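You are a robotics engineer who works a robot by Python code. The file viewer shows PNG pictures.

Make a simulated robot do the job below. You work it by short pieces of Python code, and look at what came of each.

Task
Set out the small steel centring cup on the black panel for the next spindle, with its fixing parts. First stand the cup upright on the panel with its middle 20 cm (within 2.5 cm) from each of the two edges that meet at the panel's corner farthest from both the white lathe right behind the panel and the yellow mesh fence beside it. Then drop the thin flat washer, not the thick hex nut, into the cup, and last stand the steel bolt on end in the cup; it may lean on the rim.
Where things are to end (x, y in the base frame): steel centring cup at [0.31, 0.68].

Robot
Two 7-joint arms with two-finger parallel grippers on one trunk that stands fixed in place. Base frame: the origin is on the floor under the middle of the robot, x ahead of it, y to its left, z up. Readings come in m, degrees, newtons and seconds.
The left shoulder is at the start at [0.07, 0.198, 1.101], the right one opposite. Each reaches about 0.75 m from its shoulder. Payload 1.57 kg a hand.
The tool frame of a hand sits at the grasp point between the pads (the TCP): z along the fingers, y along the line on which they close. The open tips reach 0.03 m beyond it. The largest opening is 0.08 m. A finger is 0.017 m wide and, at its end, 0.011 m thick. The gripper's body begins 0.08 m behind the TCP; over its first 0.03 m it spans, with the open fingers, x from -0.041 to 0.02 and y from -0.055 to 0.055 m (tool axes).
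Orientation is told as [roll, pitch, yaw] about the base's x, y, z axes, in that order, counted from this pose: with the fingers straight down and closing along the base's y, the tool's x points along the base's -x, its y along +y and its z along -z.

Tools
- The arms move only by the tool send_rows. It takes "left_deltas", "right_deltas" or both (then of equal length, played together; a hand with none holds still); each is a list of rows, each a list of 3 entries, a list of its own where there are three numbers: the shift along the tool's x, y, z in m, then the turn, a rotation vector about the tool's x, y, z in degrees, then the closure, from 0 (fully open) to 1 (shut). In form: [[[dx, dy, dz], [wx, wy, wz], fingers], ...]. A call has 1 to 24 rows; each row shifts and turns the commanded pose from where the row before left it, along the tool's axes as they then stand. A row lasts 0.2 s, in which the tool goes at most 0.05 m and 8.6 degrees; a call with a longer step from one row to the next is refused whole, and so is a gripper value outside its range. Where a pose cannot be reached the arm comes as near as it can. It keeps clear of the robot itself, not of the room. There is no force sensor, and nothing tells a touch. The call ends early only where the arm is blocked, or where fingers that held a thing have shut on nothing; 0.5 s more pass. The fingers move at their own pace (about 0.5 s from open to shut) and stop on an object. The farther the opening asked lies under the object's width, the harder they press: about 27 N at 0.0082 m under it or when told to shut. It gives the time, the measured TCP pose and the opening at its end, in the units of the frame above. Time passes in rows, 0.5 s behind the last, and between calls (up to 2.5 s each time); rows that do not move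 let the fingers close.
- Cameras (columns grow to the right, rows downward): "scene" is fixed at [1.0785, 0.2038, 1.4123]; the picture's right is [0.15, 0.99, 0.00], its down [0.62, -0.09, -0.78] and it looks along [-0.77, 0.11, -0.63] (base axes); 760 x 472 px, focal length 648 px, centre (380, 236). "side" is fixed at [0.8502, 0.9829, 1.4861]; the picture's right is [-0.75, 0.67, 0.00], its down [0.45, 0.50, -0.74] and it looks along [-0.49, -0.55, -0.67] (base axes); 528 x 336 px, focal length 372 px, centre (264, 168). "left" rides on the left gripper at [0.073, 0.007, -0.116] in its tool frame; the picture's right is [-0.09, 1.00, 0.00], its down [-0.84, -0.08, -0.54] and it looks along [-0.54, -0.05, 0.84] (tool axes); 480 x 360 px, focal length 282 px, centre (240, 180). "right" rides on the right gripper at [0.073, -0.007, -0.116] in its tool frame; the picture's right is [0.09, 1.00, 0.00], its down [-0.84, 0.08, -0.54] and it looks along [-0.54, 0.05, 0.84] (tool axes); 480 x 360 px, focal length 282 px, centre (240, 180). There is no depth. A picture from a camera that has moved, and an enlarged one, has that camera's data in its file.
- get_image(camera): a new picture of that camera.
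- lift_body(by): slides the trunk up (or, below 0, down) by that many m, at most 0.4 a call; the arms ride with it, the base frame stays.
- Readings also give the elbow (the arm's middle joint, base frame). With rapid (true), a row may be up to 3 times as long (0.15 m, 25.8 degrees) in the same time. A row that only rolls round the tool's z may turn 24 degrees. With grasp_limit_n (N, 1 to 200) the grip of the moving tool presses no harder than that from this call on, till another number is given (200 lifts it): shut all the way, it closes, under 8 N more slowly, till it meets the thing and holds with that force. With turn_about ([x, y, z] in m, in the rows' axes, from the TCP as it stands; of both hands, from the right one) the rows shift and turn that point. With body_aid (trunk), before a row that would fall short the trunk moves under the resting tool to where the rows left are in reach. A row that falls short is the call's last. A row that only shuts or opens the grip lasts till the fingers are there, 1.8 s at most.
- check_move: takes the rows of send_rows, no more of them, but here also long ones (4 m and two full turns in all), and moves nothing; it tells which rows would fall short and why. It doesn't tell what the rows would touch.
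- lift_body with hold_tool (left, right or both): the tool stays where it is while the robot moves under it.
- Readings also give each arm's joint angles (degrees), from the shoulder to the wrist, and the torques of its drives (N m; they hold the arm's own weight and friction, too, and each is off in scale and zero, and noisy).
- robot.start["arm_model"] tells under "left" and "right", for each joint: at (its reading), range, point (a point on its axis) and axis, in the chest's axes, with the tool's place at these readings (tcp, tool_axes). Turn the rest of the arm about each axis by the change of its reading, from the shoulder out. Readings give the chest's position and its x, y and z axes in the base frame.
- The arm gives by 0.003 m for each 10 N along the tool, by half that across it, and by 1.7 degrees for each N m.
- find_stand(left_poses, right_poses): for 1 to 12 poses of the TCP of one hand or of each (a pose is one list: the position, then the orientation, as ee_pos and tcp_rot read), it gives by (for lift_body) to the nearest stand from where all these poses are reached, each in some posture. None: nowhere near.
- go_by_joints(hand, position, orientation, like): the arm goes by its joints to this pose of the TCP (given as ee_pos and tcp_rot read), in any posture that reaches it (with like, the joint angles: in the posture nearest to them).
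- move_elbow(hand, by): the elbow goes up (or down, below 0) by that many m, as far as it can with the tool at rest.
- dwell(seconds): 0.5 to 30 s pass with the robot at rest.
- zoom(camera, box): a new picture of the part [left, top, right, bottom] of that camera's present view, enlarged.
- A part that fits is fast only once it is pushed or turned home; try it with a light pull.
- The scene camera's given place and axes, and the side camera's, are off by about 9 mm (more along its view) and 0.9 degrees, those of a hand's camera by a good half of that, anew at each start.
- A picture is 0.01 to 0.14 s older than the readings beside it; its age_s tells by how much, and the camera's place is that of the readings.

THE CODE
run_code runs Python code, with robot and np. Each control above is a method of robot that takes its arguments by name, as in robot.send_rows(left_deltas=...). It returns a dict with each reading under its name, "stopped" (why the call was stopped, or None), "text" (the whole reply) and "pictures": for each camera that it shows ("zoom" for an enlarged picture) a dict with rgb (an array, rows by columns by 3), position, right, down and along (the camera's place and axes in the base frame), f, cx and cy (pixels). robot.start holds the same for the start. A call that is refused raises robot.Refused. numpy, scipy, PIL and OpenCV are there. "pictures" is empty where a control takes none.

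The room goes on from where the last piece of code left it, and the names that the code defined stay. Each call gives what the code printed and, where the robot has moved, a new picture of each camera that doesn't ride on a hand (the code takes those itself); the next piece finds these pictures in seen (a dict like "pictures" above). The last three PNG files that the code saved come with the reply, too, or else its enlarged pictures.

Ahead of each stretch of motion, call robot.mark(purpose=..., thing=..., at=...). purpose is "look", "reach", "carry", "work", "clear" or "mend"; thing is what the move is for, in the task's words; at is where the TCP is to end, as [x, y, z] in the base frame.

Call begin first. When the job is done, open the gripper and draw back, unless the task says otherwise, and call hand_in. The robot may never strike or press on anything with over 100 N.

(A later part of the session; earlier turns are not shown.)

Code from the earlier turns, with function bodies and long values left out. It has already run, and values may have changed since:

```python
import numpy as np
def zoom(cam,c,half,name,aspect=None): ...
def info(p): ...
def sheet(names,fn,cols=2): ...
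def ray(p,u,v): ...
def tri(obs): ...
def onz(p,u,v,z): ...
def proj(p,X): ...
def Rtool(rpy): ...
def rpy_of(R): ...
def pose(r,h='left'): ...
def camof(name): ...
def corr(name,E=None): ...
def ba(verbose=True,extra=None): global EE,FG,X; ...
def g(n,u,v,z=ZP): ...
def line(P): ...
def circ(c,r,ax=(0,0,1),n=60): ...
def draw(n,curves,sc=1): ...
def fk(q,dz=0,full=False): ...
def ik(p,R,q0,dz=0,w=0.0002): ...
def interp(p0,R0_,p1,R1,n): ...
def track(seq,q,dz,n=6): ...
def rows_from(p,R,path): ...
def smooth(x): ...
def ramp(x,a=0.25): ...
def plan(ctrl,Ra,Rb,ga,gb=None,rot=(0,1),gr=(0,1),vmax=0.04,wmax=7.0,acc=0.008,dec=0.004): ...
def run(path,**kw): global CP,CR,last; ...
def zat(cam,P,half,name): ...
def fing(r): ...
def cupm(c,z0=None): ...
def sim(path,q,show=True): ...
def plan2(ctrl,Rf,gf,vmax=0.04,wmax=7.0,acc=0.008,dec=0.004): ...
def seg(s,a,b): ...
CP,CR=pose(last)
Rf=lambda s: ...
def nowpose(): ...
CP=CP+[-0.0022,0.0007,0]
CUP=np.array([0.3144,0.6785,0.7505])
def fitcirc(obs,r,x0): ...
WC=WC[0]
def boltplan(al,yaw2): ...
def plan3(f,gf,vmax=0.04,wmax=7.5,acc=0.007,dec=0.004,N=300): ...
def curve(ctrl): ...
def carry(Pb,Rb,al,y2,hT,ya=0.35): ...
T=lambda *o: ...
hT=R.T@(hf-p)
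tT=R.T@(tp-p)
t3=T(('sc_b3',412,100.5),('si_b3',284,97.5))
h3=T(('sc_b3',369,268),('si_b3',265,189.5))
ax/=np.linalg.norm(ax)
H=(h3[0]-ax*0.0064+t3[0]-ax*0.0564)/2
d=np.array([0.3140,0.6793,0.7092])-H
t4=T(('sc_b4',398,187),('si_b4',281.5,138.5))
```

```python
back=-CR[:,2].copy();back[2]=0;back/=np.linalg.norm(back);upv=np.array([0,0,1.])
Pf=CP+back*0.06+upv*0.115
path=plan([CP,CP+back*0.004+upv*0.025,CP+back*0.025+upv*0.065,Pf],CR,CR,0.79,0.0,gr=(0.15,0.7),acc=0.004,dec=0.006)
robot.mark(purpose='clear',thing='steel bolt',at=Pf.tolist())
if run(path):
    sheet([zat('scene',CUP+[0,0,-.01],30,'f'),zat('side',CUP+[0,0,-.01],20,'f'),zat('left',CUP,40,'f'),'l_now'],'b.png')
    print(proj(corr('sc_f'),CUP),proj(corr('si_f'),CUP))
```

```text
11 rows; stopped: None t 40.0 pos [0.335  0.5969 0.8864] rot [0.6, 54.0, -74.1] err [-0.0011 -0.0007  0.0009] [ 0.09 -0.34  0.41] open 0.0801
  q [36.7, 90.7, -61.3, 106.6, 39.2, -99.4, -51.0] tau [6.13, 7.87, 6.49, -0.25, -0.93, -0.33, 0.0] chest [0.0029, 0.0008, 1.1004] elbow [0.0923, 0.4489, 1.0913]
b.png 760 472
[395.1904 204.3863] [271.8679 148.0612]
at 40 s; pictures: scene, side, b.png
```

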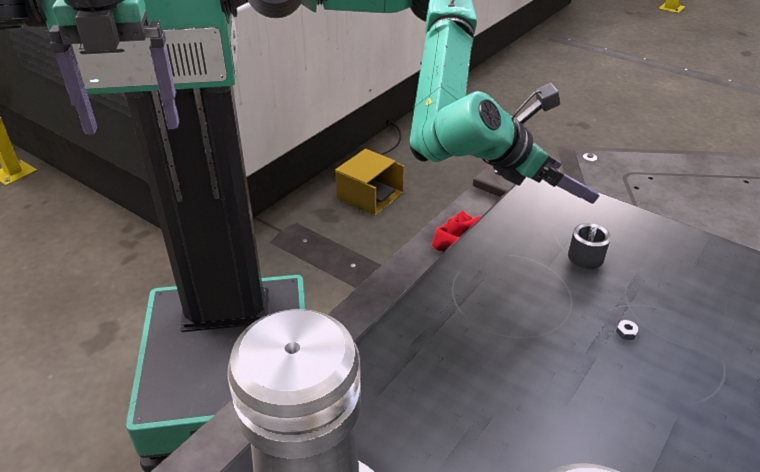

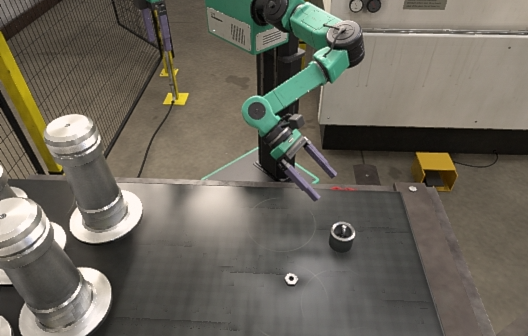

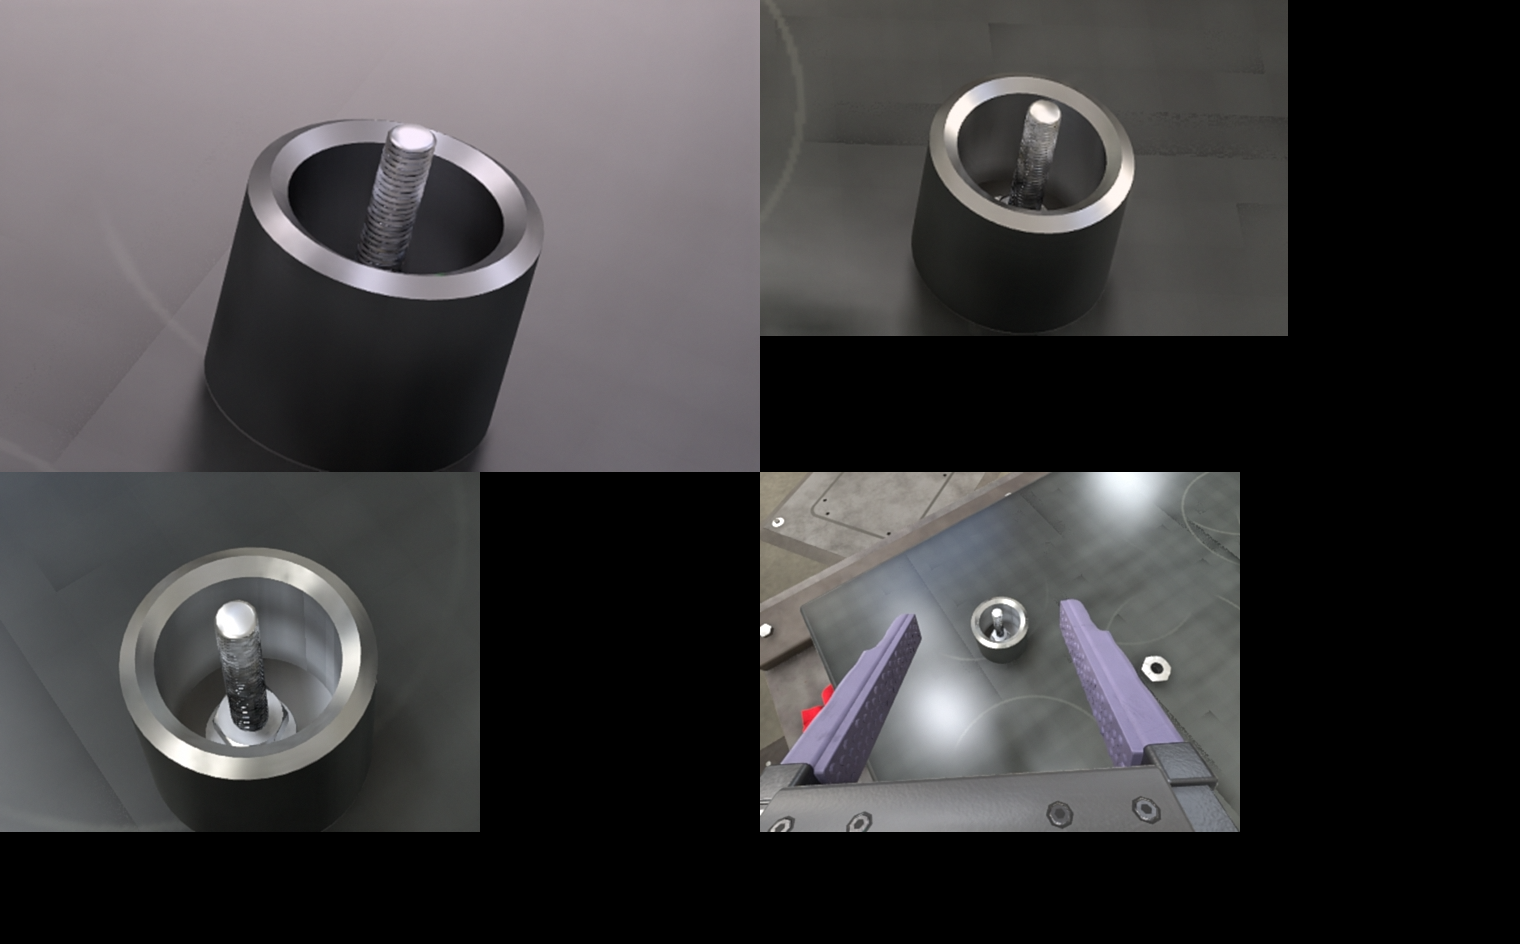

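Request:
hand_in()

```text
Handed in.
```

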